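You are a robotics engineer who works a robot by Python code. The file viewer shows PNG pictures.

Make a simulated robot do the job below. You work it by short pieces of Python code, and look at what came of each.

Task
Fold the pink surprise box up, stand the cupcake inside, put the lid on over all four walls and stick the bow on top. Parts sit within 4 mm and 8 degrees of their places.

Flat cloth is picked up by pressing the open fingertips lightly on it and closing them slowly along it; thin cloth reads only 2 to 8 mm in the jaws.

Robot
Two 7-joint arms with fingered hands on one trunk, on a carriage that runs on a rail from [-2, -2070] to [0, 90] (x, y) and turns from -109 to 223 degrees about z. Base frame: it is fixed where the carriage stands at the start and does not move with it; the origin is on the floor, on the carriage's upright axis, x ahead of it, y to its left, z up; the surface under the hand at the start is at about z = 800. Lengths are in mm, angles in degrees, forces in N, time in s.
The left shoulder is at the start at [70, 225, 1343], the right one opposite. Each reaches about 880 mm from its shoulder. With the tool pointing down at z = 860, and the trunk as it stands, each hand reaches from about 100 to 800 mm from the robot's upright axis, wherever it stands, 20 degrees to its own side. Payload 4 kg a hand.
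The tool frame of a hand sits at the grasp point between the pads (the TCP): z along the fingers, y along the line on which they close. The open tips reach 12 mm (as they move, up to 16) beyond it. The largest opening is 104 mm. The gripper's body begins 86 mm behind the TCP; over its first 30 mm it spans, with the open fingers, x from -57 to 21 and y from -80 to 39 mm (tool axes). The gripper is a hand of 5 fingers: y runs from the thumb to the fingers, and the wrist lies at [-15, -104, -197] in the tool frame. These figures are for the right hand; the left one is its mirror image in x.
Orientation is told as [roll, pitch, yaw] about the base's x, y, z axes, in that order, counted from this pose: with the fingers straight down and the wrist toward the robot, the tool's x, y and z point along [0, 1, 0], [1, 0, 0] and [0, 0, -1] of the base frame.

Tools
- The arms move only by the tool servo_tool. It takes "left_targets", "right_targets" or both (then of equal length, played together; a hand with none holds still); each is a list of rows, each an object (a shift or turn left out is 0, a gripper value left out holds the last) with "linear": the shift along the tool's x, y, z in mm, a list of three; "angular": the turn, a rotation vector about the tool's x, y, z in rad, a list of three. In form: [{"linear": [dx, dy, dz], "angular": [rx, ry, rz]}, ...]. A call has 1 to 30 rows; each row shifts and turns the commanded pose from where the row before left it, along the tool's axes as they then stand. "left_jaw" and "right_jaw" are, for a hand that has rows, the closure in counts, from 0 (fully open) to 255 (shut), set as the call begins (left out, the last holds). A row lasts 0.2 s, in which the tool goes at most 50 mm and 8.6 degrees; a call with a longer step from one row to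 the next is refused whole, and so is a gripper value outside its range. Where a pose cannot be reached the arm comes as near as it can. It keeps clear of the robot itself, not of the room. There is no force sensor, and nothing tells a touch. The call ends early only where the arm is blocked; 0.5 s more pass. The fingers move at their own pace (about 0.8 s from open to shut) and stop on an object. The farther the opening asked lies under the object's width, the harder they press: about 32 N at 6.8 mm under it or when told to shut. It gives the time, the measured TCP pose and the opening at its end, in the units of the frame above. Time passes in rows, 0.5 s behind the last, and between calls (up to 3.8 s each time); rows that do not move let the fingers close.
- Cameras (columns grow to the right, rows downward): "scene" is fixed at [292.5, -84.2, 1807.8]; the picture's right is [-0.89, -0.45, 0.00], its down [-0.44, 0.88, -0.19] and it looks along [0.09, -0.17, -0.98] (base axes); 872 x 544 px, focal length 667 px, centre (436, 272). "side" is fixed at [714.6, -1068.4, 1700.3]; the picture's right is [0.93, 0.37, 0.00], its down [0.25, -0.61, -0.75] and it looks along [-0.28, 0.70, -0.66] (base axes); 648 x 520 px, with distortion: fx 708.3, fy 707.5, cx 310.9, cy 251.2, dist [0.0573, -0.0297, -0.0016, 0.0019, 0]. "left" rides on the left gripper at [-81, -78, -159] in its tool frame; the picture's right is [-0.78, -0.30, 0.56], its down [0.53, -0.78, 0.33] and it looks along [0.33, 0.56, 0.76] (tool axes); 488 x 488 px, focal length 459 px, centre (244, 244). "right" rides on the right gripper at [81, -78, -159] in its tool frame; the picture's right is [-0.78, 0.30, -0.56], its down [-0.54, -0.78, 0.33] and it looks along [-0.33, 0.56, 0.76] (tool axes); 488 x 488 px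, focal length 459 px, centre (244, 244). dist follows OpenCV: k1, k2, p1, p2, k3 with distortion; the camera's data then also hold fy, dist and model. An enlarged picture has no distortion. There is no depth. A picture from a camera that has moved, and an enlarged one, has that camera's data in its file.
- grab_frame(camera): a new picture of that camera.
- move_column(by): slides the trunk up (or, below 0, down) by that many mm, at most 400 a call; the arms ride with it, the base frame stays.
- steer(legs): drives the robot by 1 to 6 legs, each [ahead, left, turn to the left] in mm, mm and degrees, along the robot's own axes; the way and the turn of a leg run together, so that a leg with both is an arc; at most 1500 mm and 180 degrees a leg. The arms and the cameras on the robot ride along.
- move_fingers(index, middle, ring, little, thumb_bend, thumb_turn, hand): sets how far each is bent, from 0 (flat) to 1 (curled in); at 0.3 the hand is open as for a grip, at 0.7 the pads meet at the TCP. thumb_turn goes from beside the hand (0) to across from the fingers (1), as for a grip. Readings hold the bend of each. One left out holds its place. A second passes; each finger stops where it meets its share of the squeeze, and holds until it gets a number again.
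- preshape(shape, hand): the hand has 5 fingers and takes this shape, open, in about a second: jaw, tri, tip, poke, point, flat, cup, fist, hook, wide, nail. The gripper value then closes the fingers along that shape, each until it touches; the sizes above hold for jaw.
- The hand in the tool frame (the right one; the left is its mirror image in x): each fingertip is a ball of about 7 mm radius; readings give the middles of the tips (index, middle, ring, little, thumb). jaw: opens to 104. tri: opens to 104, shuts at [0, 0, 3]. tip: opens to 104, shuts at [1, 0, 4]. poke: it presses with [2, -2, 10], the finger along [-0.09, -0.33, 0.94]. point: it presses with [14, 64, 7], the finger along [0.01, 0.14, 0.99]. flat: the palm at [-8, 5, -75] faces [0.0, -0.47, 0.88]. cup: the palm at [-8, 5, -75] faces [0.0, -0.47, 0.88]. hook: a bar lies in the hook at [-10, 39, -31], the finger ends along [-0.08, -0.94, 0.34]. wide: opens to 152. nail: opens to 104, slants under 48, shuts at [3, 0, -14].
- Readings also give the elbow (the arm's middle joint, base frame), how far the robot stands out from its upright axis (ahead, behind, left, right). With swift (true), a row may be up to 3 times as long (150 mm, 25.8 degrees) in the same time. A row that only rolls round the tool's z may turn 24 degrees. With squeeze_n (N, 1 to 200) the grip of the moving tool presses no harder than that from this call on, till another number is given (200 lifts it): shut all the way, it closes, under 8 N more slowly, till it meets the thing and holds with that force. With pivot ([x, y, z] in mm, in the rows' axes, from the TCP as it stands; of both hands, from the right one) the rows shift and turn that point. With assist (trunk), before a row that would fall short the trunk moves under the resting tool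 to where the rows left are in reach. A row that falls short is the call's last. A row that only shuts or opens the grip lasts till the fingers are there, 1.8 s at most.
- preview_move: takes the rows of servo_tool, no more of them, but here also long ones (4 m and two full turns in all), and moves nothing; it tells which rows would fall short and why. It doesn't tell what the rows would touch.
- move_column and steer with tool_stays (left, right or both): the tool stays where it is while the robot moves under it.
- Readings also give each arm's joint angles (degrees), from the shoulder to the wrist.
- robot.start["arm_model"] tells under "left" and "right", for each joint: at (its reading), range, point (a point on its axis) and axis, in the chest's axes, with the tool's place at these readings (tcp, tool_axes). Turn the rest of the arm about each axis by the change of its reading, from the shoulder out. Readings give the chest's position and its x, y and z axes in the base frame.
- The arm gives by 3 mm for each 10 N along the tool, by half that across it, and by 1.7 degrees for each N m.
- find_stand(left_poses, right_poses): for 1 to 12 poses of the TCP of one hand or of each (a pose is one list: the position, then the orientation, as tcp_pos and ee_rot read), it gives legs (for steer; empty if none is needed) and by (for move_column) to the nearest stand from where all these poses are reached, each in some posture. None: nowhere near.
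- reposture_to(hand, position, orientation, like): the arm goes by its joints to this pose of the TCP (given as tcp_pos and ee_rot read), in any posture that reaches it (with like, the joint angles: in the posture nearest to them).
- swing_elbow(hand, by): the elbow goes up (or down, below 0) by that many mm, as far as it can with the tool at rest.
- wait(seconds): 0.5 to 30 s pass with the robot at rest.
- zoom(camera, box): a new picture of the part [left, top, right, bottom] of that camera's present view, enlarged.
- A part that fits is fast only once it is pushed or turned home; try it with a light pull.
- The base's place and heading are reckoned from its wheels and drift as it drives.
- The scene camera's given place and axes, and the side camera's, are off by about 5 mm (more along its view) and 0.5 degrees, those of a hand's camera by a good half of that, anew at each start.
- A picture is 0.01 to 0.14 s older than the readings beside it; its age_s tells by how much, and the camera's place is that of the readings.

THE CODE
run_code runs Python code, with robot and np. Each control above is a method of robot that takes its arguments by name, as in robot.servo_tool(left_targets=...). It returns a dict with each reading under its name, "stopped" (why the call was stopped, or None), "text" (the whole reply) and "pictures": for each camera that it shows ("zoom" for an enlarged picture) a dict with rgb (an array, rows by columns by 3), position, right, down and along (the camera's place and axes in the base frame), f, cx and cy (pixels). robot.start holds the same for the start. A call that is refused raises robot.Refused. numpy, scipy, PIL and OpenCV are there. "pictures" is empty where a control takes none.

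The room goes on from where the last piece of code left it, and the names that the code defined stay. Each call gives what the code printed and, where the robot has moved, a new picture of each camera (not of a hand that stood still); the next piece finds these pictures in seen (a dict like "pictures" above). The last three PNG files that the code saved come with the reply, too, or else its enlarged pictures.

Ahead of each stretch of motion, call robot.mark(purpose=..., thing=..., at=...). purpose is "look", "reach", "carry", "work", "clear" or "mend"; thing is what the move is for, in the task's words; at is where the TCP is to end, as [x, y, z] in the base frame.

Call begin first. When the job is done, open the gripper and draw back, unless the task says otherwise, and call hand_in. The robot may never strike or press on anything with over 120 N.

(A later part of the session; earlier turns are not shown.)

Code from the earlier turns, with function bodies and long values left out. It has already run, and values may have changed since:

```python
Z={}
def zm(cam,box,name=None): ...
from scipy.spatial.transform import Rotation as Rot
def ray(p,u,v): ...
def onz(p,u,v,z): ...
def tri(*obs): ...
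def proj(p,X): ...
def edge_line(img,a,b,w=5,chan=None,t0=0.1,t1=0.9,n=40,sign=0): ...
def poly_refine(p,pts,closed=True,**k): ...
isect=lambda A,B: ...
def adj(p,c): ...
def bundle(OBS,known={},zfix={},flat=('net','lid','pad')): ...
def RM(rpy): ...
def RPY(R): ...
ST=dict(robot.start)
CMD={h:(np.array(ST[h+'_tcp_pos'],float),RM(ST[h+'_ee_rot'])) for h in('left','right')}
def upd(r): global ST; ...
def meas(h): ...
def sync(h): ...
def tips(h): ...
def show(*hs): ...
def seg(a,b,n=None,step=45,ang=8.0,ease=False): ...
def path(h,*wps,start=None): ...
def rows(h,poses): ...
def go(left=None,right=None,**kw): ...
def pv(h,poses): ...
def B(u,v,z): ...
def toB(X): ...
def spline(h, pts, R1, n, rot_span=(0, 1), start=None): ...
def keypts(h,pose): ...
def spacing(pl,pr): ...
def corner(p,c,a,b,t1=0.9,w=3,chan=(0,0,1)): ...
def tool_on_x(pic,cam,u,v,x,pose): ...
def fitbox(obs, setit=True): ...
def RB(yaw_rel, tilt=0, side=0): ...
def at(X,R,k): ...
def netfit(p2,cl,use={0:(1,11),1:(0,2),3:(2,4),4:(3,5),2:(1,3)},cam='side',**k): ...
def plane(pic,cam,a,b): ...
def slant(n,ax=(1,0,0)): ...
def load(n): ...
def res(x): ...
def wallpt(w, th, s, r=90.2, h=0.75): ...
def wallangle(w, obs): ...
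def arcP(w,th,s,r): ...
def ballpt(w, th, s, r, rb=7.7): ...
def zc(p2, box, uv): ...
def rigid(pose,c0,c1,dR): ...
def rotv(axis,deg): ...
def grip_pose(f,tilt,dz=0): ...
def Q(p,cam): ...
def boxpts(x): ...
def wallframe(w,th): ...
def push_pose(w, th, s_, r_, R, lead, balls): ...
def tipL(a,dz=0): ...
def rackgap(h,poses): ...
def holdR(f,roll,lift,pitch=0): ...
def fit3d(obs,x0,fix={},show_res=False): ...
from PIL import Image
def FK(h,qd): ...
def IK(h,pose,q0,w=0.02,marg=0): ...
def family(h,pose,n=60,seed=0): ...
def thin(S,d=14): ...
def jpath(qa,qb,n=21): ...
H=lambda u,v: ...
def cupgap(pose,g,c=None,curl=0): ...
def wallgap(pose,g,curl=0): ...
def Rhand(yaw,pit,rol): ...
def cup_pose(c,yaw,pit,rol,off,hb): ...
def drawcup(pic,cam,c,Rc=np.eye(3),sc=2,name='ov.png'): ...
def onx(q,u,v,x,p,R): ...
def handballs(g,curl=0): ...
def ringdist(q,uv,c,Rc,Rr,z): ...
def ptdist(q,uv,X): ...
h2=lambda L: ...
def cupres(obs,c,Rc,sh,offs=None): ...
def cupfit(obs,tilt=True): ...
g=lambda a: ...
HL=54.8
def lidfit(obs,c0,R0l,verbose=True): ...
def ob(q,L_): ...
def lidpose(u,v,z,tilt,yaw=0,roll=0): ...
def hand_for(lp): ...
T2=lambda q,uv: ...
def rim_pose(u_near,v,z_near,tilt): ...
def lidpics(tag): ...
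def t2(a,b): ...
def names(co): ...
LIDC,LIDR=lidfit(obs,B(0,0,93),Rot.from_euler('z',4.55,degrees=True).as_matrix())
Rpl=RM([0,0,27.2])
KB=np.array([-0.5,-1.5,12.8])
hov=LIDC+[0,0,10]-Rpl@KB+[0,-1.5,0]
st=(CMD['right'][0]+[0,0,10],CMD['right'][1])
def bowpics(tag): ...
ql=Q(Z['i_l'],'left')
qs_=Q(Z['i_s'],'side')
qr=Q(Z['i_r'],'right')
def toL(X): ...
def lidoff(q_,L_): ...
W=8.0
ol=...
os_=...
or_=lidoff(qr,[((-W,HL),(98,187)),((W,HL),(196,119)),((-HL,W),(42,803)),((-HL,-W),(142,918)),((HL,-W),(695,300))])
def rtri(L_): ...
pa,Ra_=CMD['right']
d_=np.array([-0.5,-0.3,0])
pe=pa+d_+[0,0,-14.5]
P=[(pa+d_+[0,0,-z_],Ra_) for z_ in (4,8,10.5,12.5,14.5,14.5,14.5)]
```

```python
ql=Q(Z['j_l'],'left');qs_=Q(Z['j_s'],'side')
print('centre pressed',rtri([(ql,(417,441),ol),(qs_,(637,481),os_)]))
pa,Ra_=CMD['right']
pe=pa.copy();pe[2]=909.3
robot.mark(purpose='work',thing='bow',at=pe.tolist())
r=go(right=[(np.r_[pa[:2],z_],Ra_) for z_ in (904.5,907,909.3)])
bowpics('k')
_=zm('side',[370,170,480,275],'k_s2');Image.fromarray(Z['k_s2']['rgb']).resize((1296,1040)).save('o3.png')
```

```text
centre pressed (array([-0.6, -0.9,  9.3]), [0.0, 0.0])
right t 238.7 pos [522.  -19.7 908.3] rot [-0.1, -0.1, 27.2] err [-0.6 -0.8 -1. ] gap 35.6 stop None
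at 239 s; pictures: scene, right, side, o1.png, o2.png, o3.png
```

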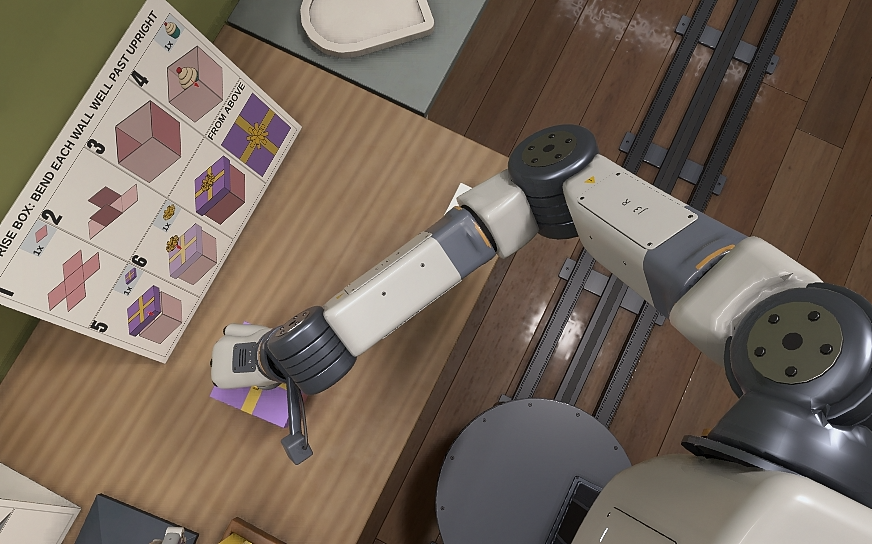

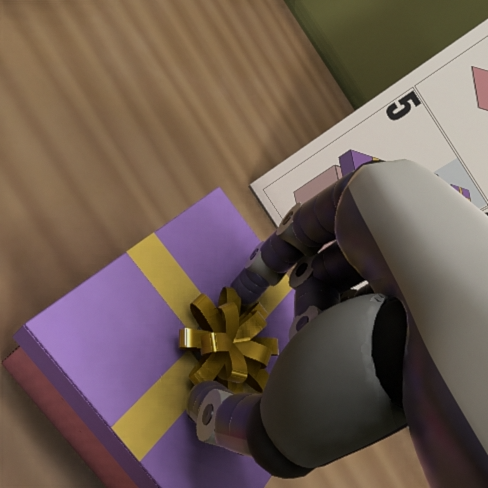

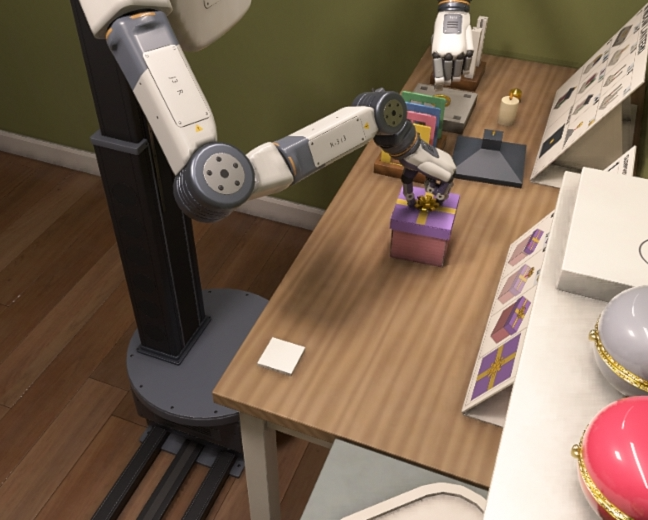

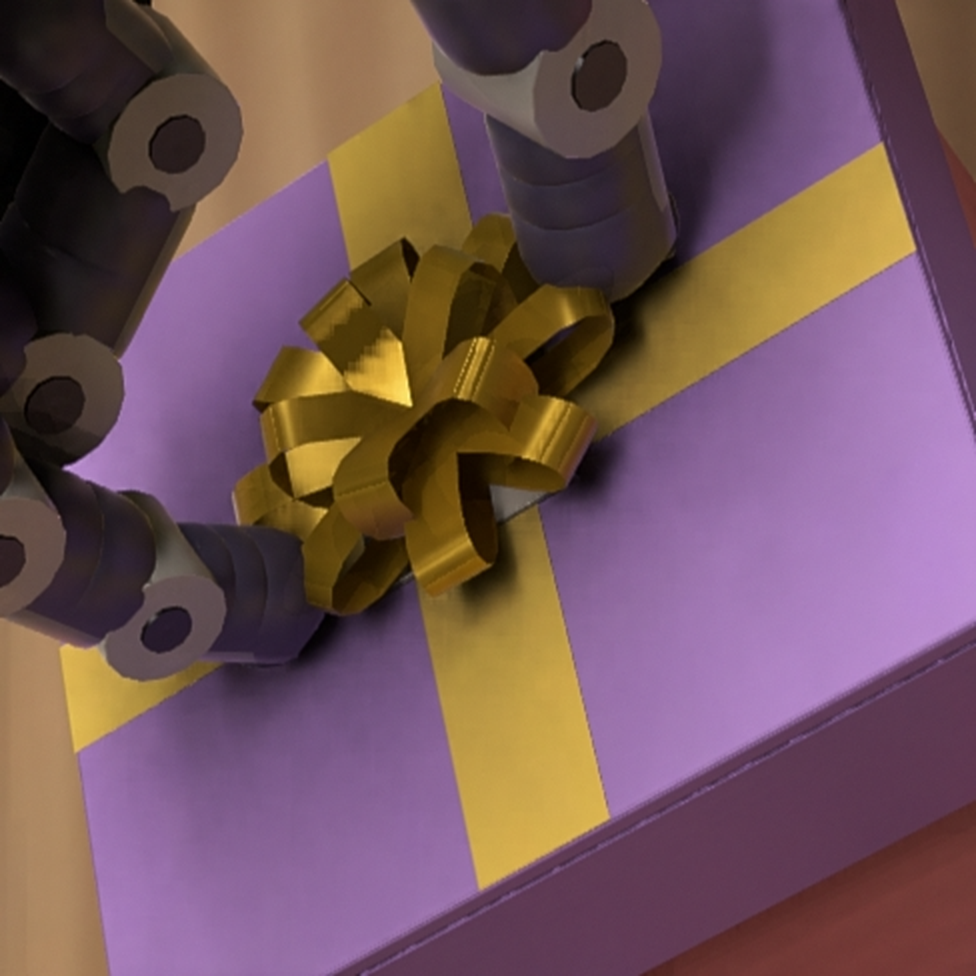

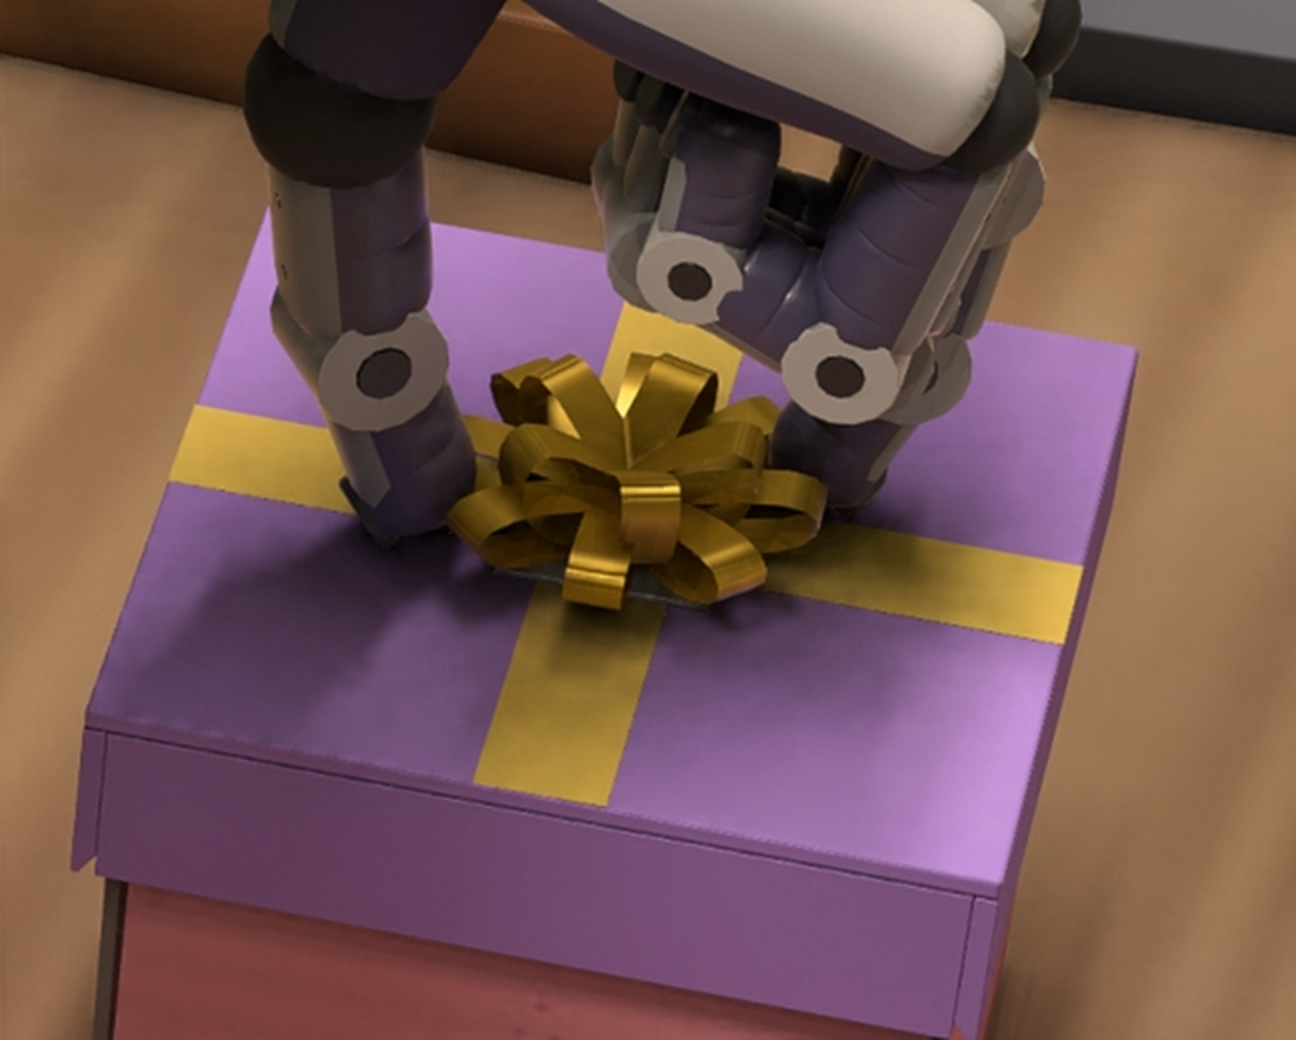

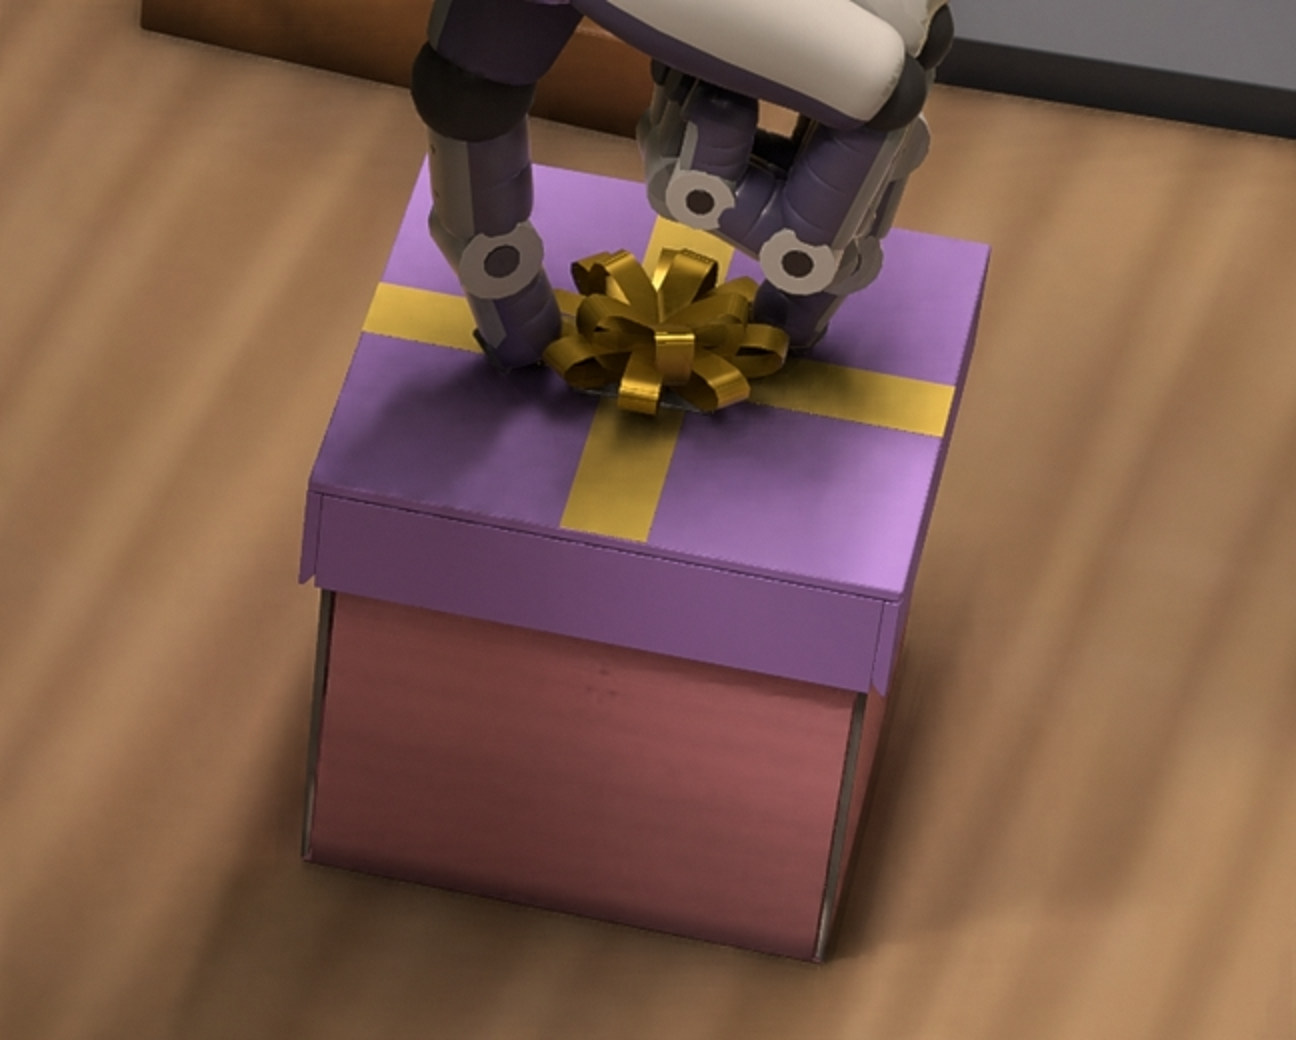

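```python
ql=Q(Z['k_l'],'left');qs_=Q(Z['k_s'],'side')
def lidpt(P_,uvl,uvs):
    X,res=rtri([(ql,uvl,ol),(qs_,uvs,os_)]);return X-np.array(P_),res
for a_ in [((-HL,-W,0),(884,141),(170,481)),((-HL,W,0),(915,250),(196,405)),((HL,W,0),(75,752),(1082,565)),((HL,-W,0),(61,648),(1063,644)),((W,-HL,0),(328,159),(608,806)),((-W,-HL,0),(440,83),(474,782))]:
    print(lidpt(*a_))
print('bow',rtri([(ql,(411,405),ol),(qs_,(627,464),os_)]))
print('box centre in lid frame',toL(B(0,0,92.6)))
```

```text
(array([-1.5, -1.5,  3.1]), [0.1, 0.1])
(array([-1.4, -1.5,  3.2]), [0.1, 0.1])
(array([-1.7, -1.6,  3.2]), [0.1, 0.1])
(array([-1.6, -1.5,  3. ]), [0.2, 0.2])
(array([-1.6, -1.1,  2.9]), [0.0, 0.0])
(array([-1.6, -1.4,  3. ]), [0.0, 0.0])
bow (array([-1.9, -2.5, 12.8]), [0.0, 0.0])
box centre in lid frame [-1.2 -1.5  0. ]
at 239 s; pictures: none, as the robot has not moved
```

```python
pa,Ra_=CMD['right']
xy=pa[:2]+[0.3,-1.2]
robot.mark(purpose='work',thing='lid and bow',at=[xy[0],xy[1],905.0])
r=go(right=[(np.r_[xy,z_],Ra_) for z_ in (906,903,900,899.5,899.5,904.6)])
end=np.array([400,-230,1010.])
robot.mark(purpose='clear',thing='bow',at=end.tolist())
r=go(right=[(np.r_[xy,904.8],Ra_)],right_jaw=95)
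print(ST['right_fingertips'])
bowpics('l')
```

```text
right t 240.2 pos [523.  -18.8 905.9] rot [-0.1, -0.1, 27.2] err [0.1 1.3 1.3] gap 35.8 stop None
right t 241.7 pos [521.4 -20.8 904. ] rot [-0.1, -0.1, 27.2] err [-1.5 -0.7 -0.8] gap 66.0 stop None
[[0.0, 40.7, 4.6], [-9.0, -3.3, -46.8], [-24.8, -7.2, -56.1], [-36.5, -7.1, -63.7], [-0.1, -40.3, 3.7]]
at 242 s; pictures: scene, right, side, o1.png, o2.png, o3.png
```

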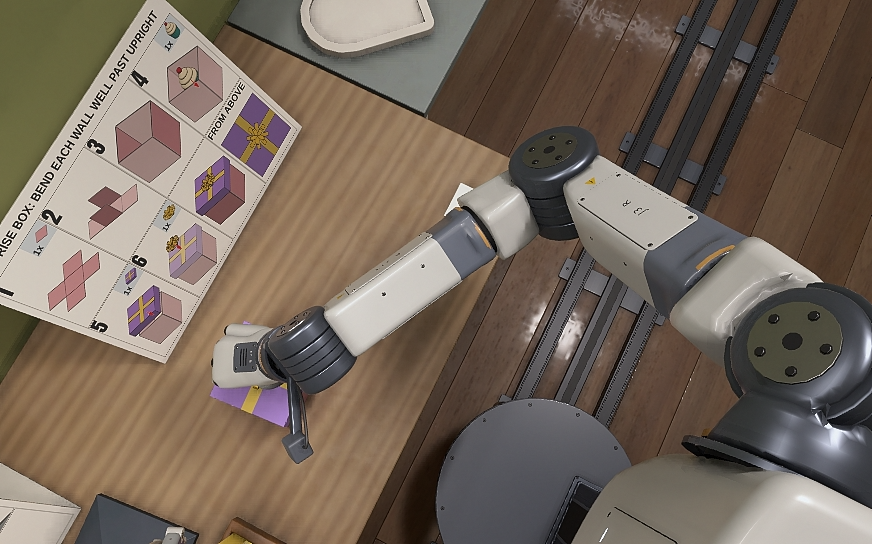

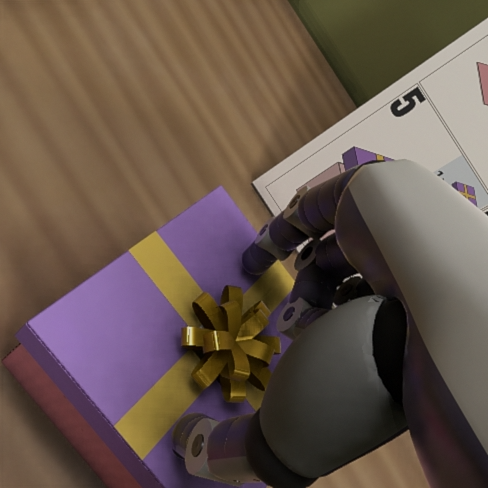

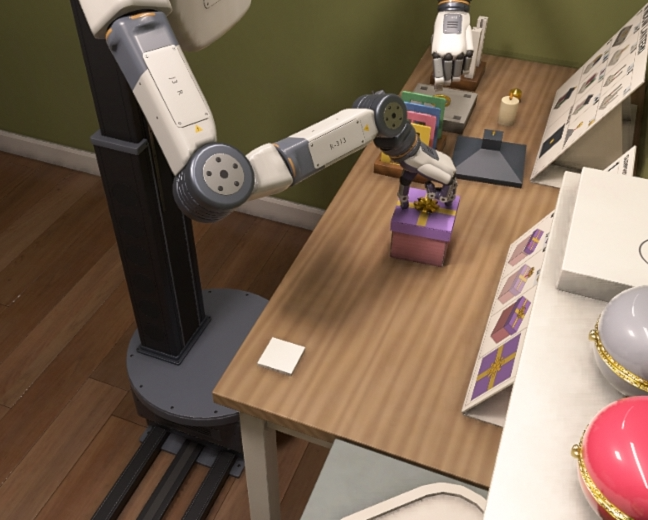

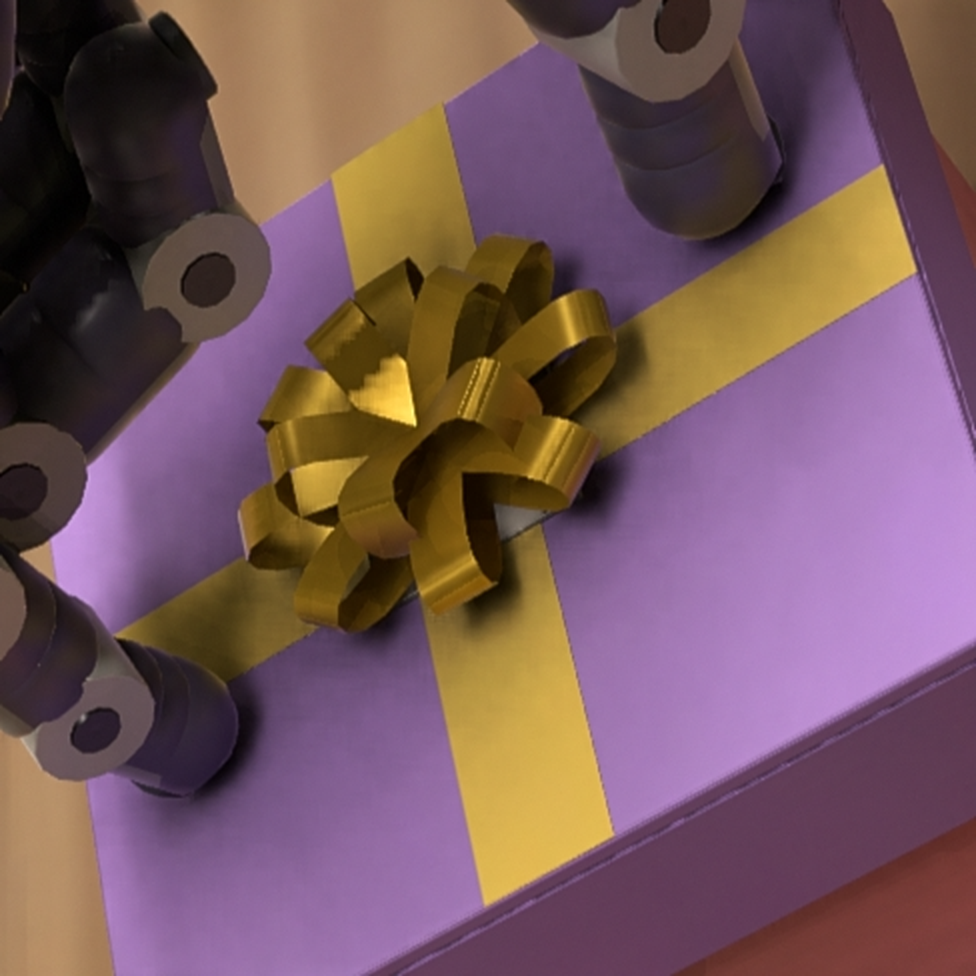

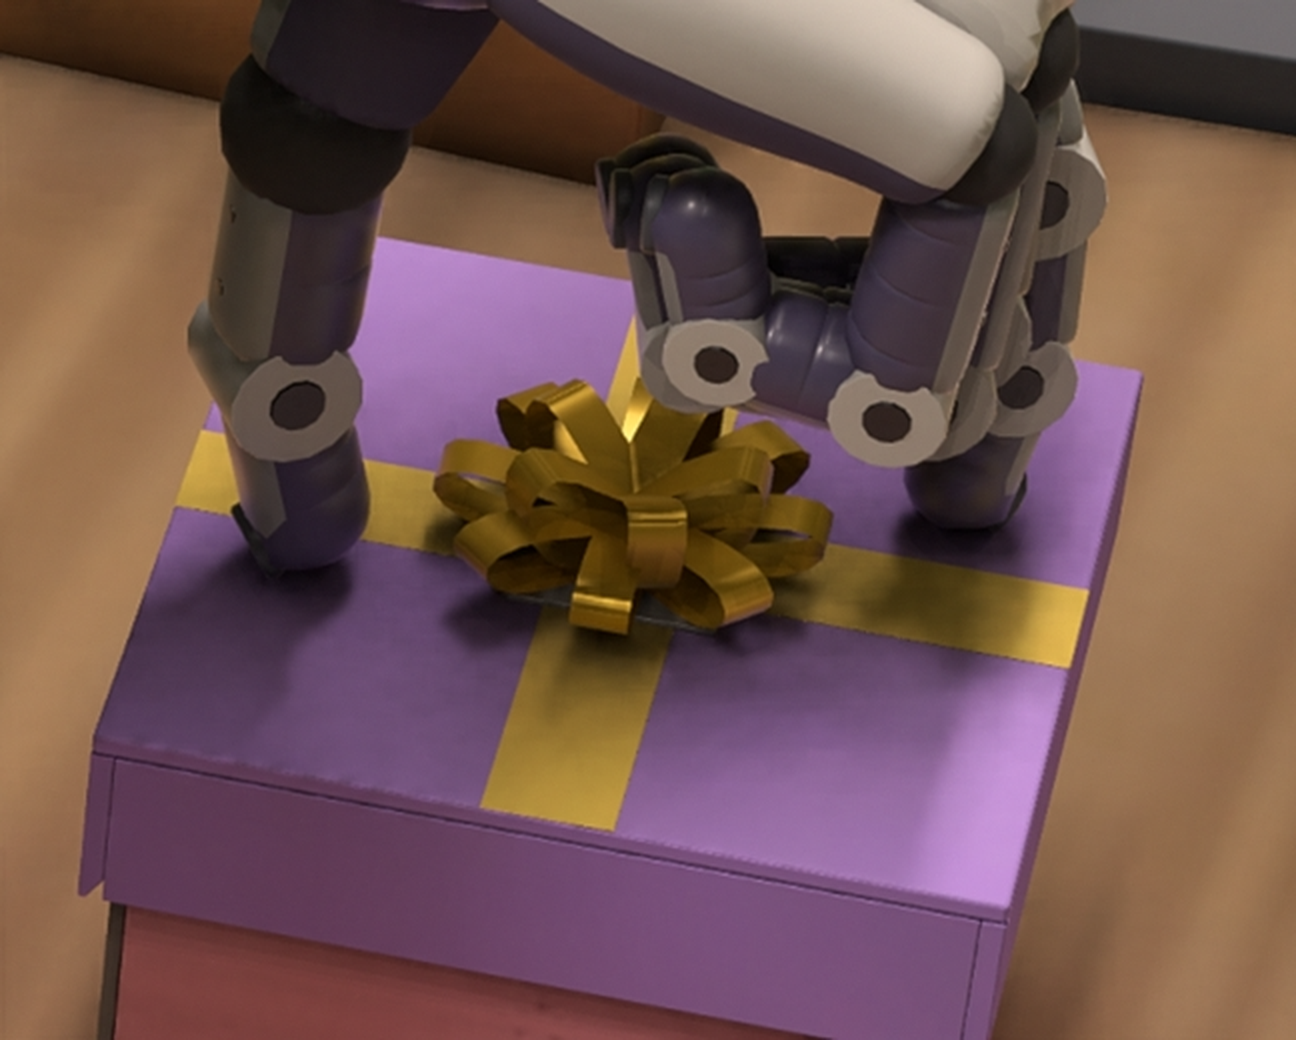

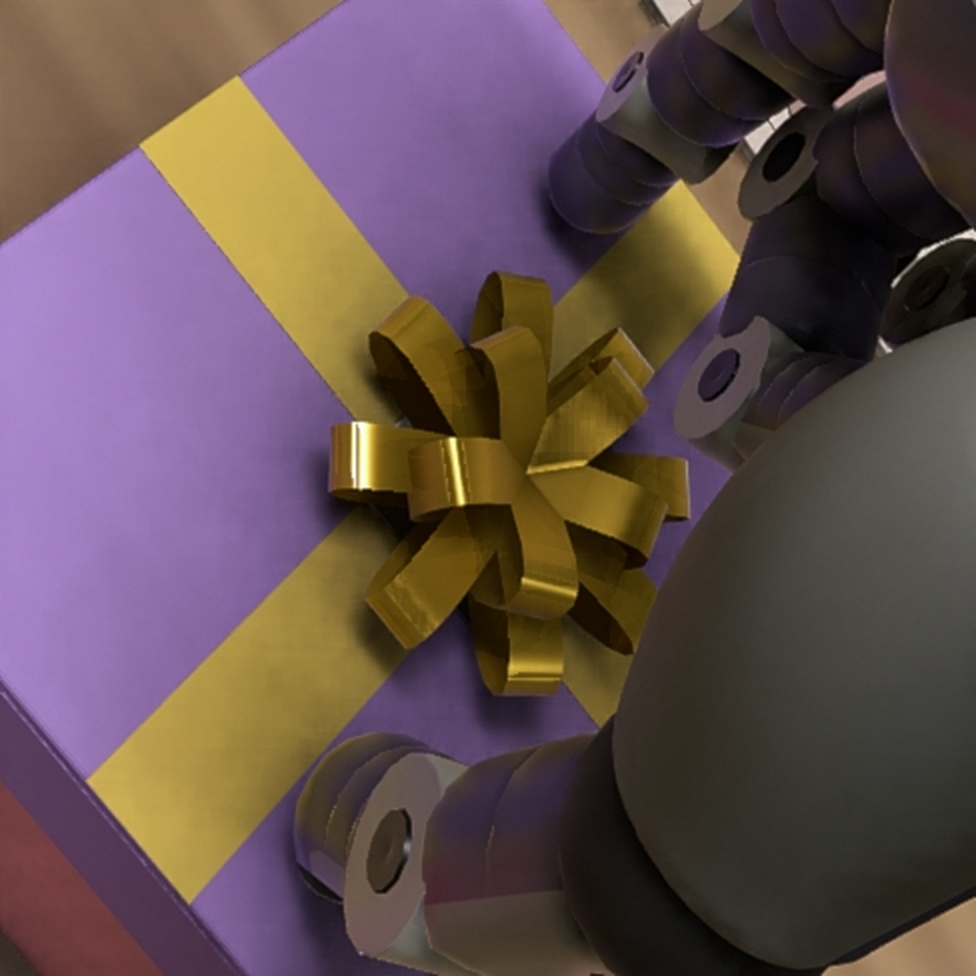

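```python
pa,Ra_=CMD['right']
end=np.array([430,-220,1020.])
robot.mark(purpose='clear',thing='bow',at=end.tolist())
st=(pa+[0,0,18],Ra_)
P=[st]+spline('right',[pa+[0,0,80],[480,-90,1020],end],RM([0,0,12]),9,rot_span=(0.2,1),start=st)
r=go(right=P,right_jaw=0)
lidpics('z')
```

```text
right t 244.2 pos [ 428.  -217.  1020.8] rot [-0.2, -0.2, 12.3] err [-2.   3.   0.8] gap 104.1 stop None
at 244 s; pictures: scene, right, side, o1.png, o2.png, o3.png
```

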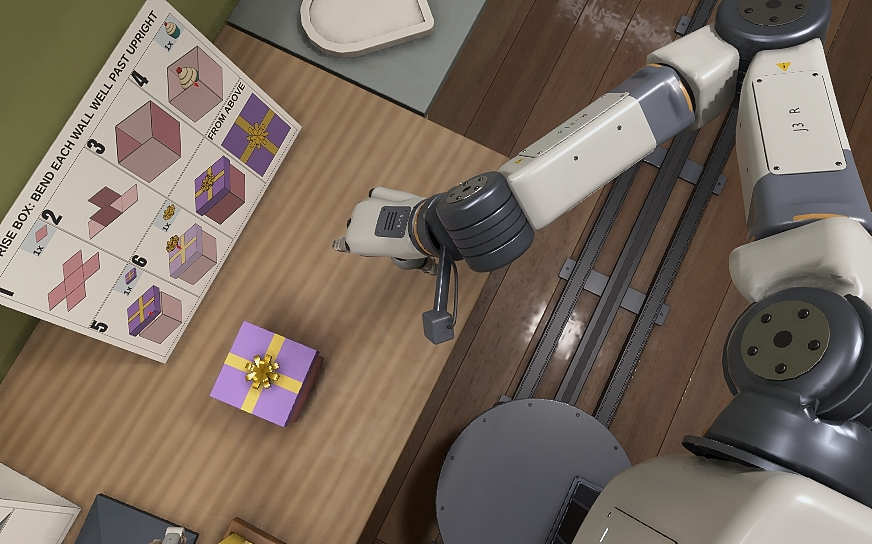

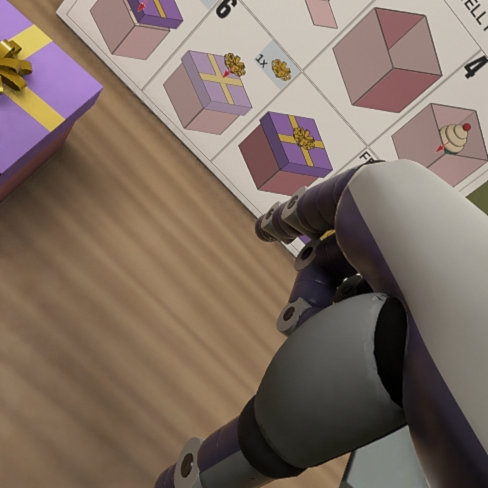

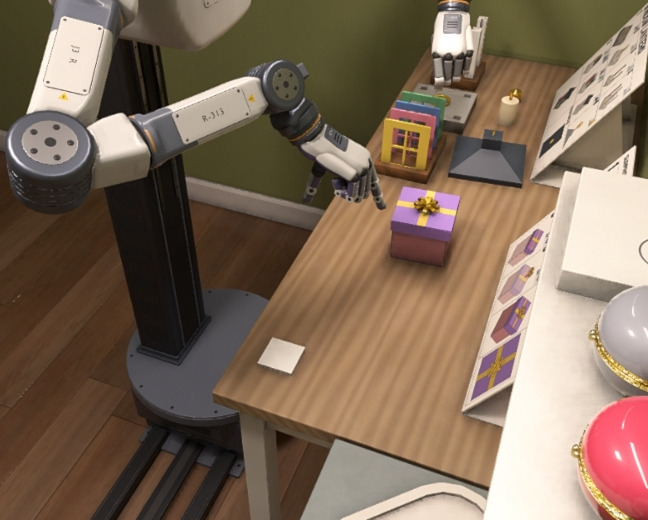

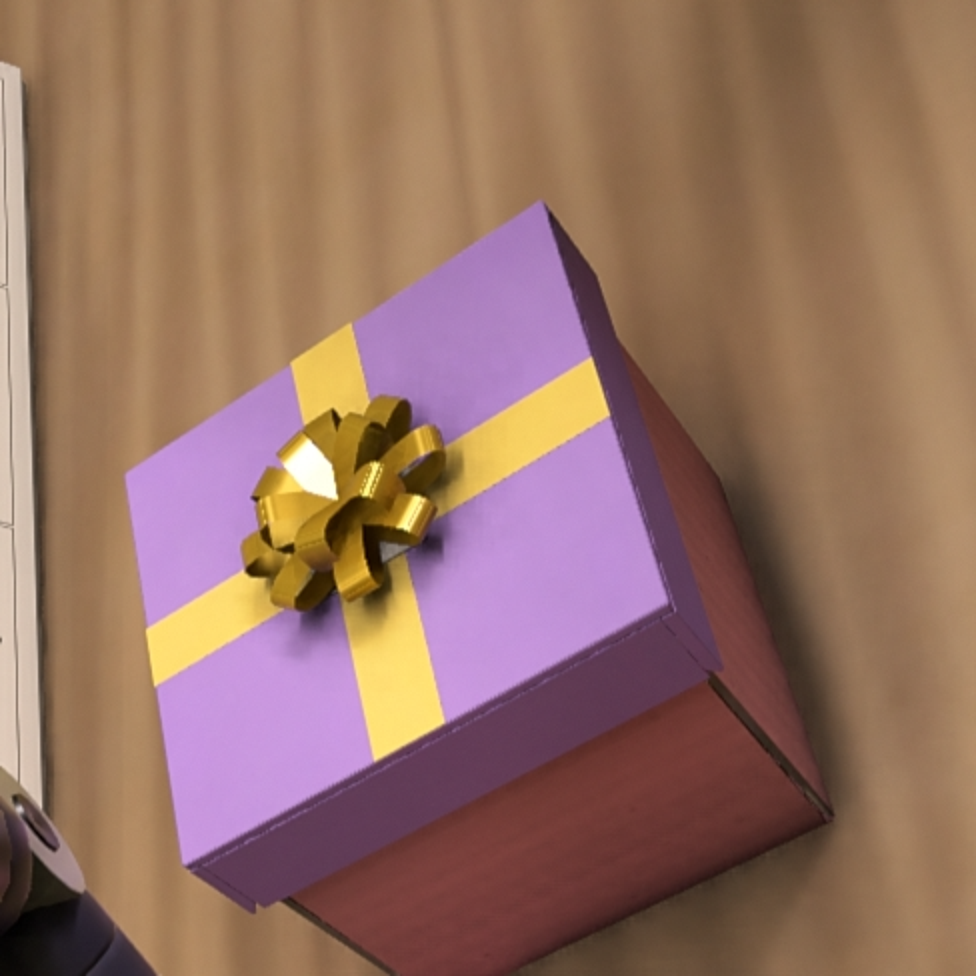

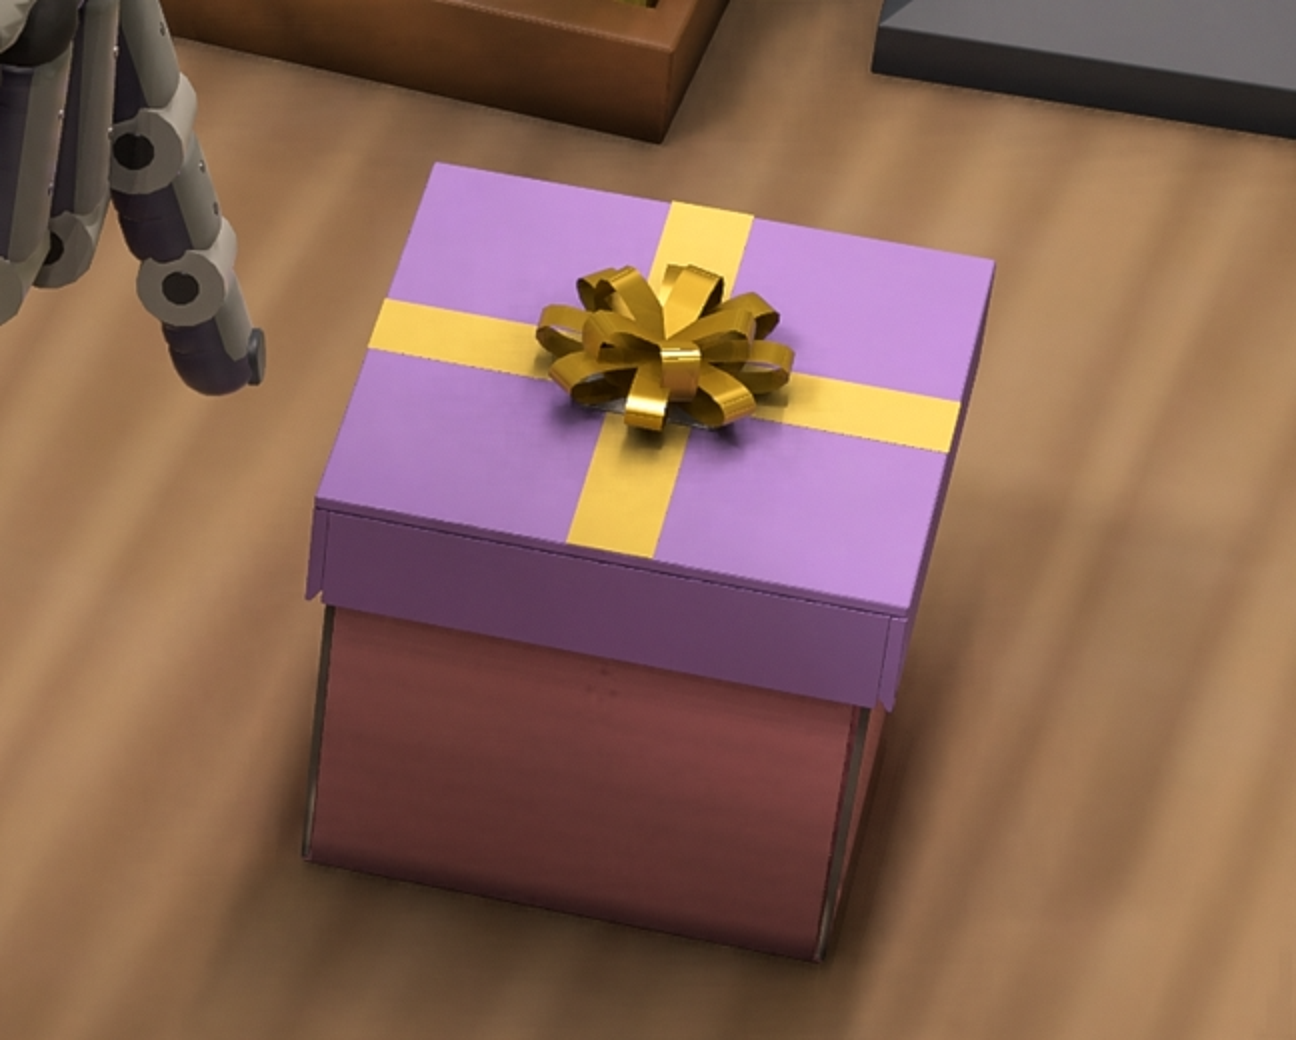

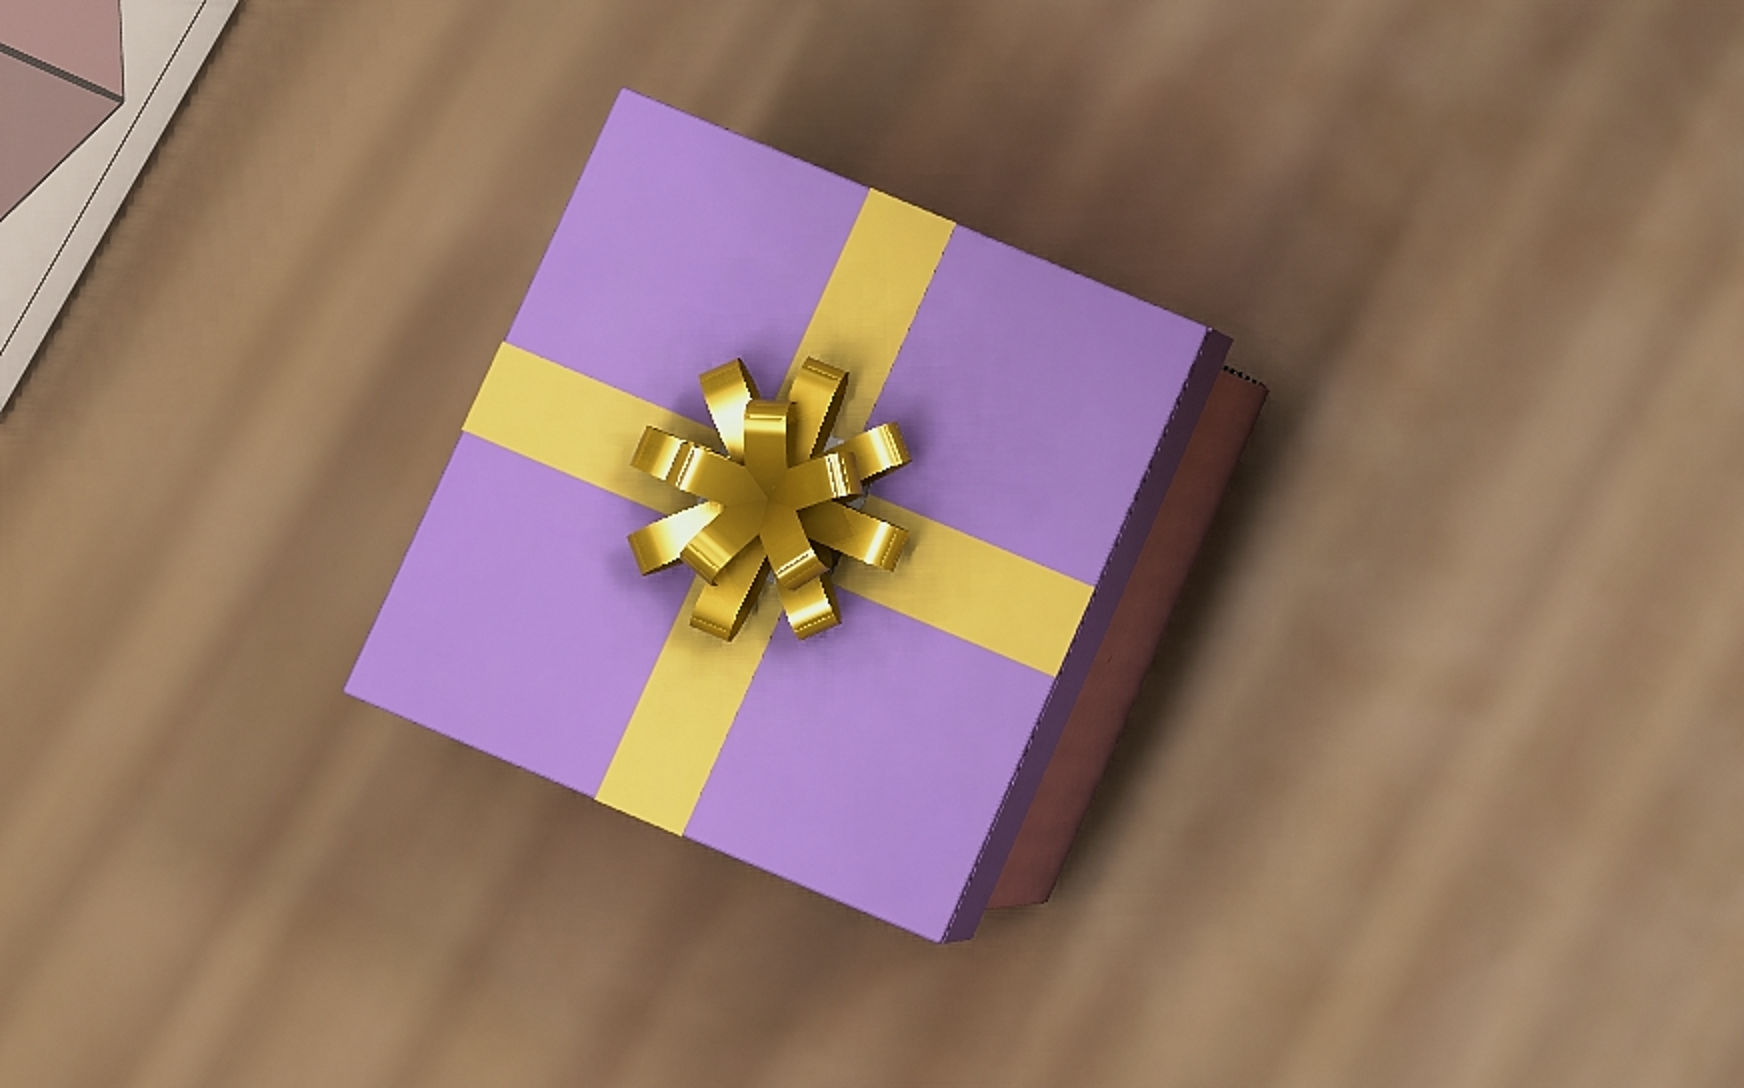

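```python
ql=Q(Z['z_l'],'left');qs_=Q(Z['z_s'],'side');qc_=Q(Z['z_c'],'scene')
obs=ob(qc_,[((HL,-HL,0),(624,87)),((HL,HL,0),(344,691)),((-HL,HL,0),(940,942)),((-HL,-HL,0),(1208,328))])+ob(ql,[((-HL,HL,0),(671,604)),((HL,HL,0),(183,864)),((-HL,-HL,0),(543,200)),((HL,-HL,0),(125,475))])+ob(qs_,[((-HL,-HL,0),(316,497)),((HL,-HL,0),(906,608)),((HL,HL,0),(993,261)),((-HL,HL,0),(436,162))])
cF,RF=lidfit(obs,B(0,0,93),Rot.from_euler('z',4.55,degrees=True).as_matrix());print('lid in box frame',toB(cF))
X=tri((qc_,*h2([(768,499)])[0]),(ql,*h2([(338,499)])[0]),(qs_,*h2([(666,343)])[0]));print('bow centre',toB(X[0]),X[1])
print('left gap',ST['left_finger_gap'],ST['left_shape'],ST['left_tcp_pos'])
for i_,cam in enumerate(['scene','side']):
    a_=robot.start['pictures'][cam]['rgb'];b_=robot.grab_frame(camera=cam)['pictures'][cam]['rgb']
    Image.fromarray(np.vstack([a_,b_]) if cam=='scene' else np.hstack([a_,b_])).save('o%d.png'%(i_+1))
```

```text
lid [522.1 -20.1 893. ] [0.1 0.  4.5] res [0.5 0.6 0.8 0.7 0.7 1.1 0.5 0.8 0.7 0.6 0.4 0.5]
lid in box frame [ 1.1 -0.3 92.6]
bow centre [  1.1  -1.7 101.9] [0.4, 0.6, 0.3]
left gap 27.9 nail [470.4, 206.2, 1018.4]
at 244 s; pictures: o1.png, o2.png
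```

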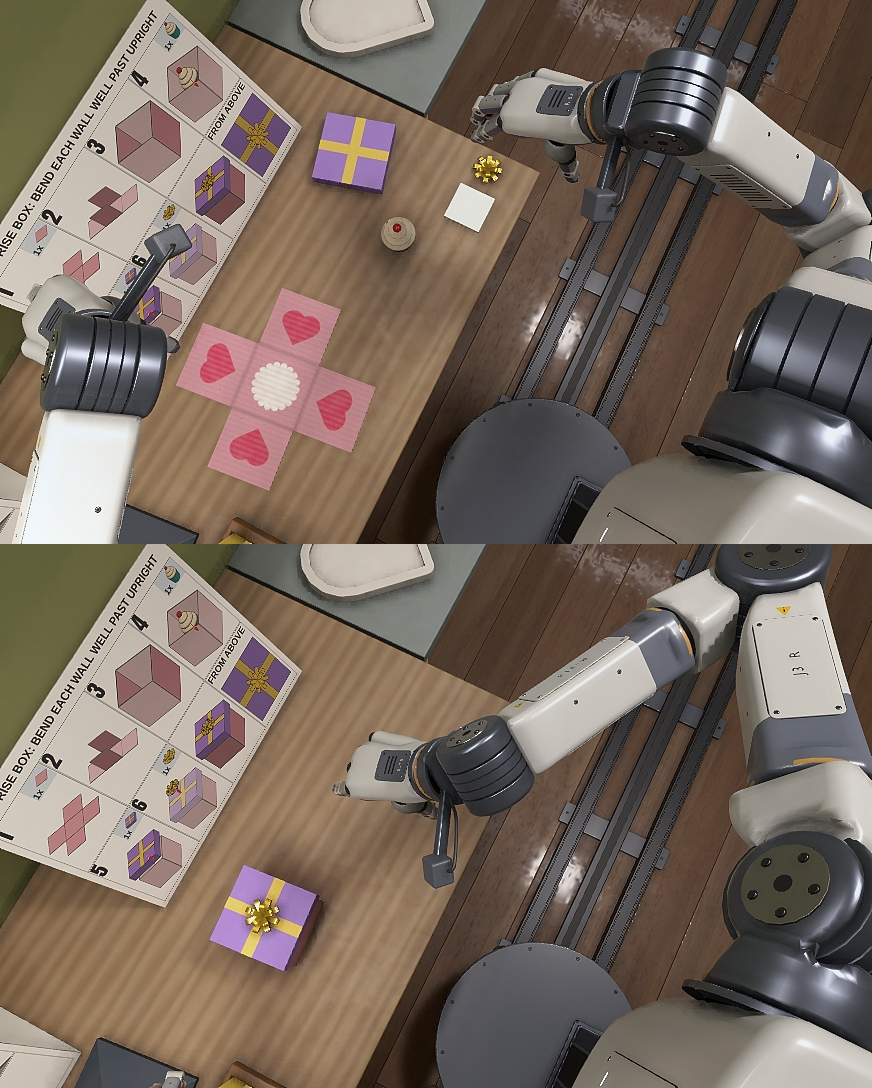

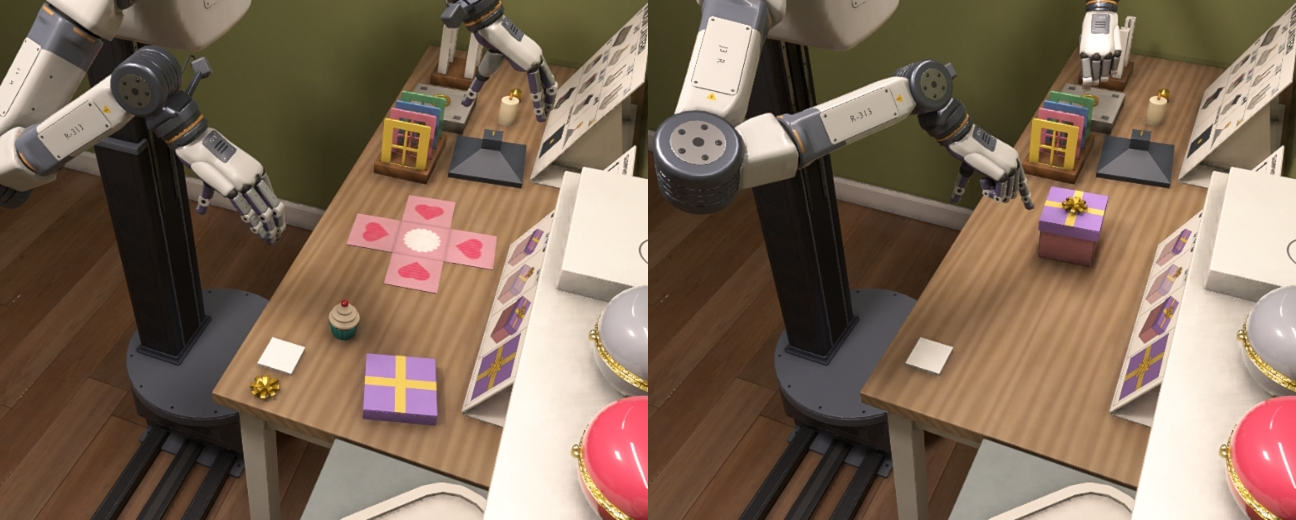

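Request:
hand_in()

```text
Handed in.
```

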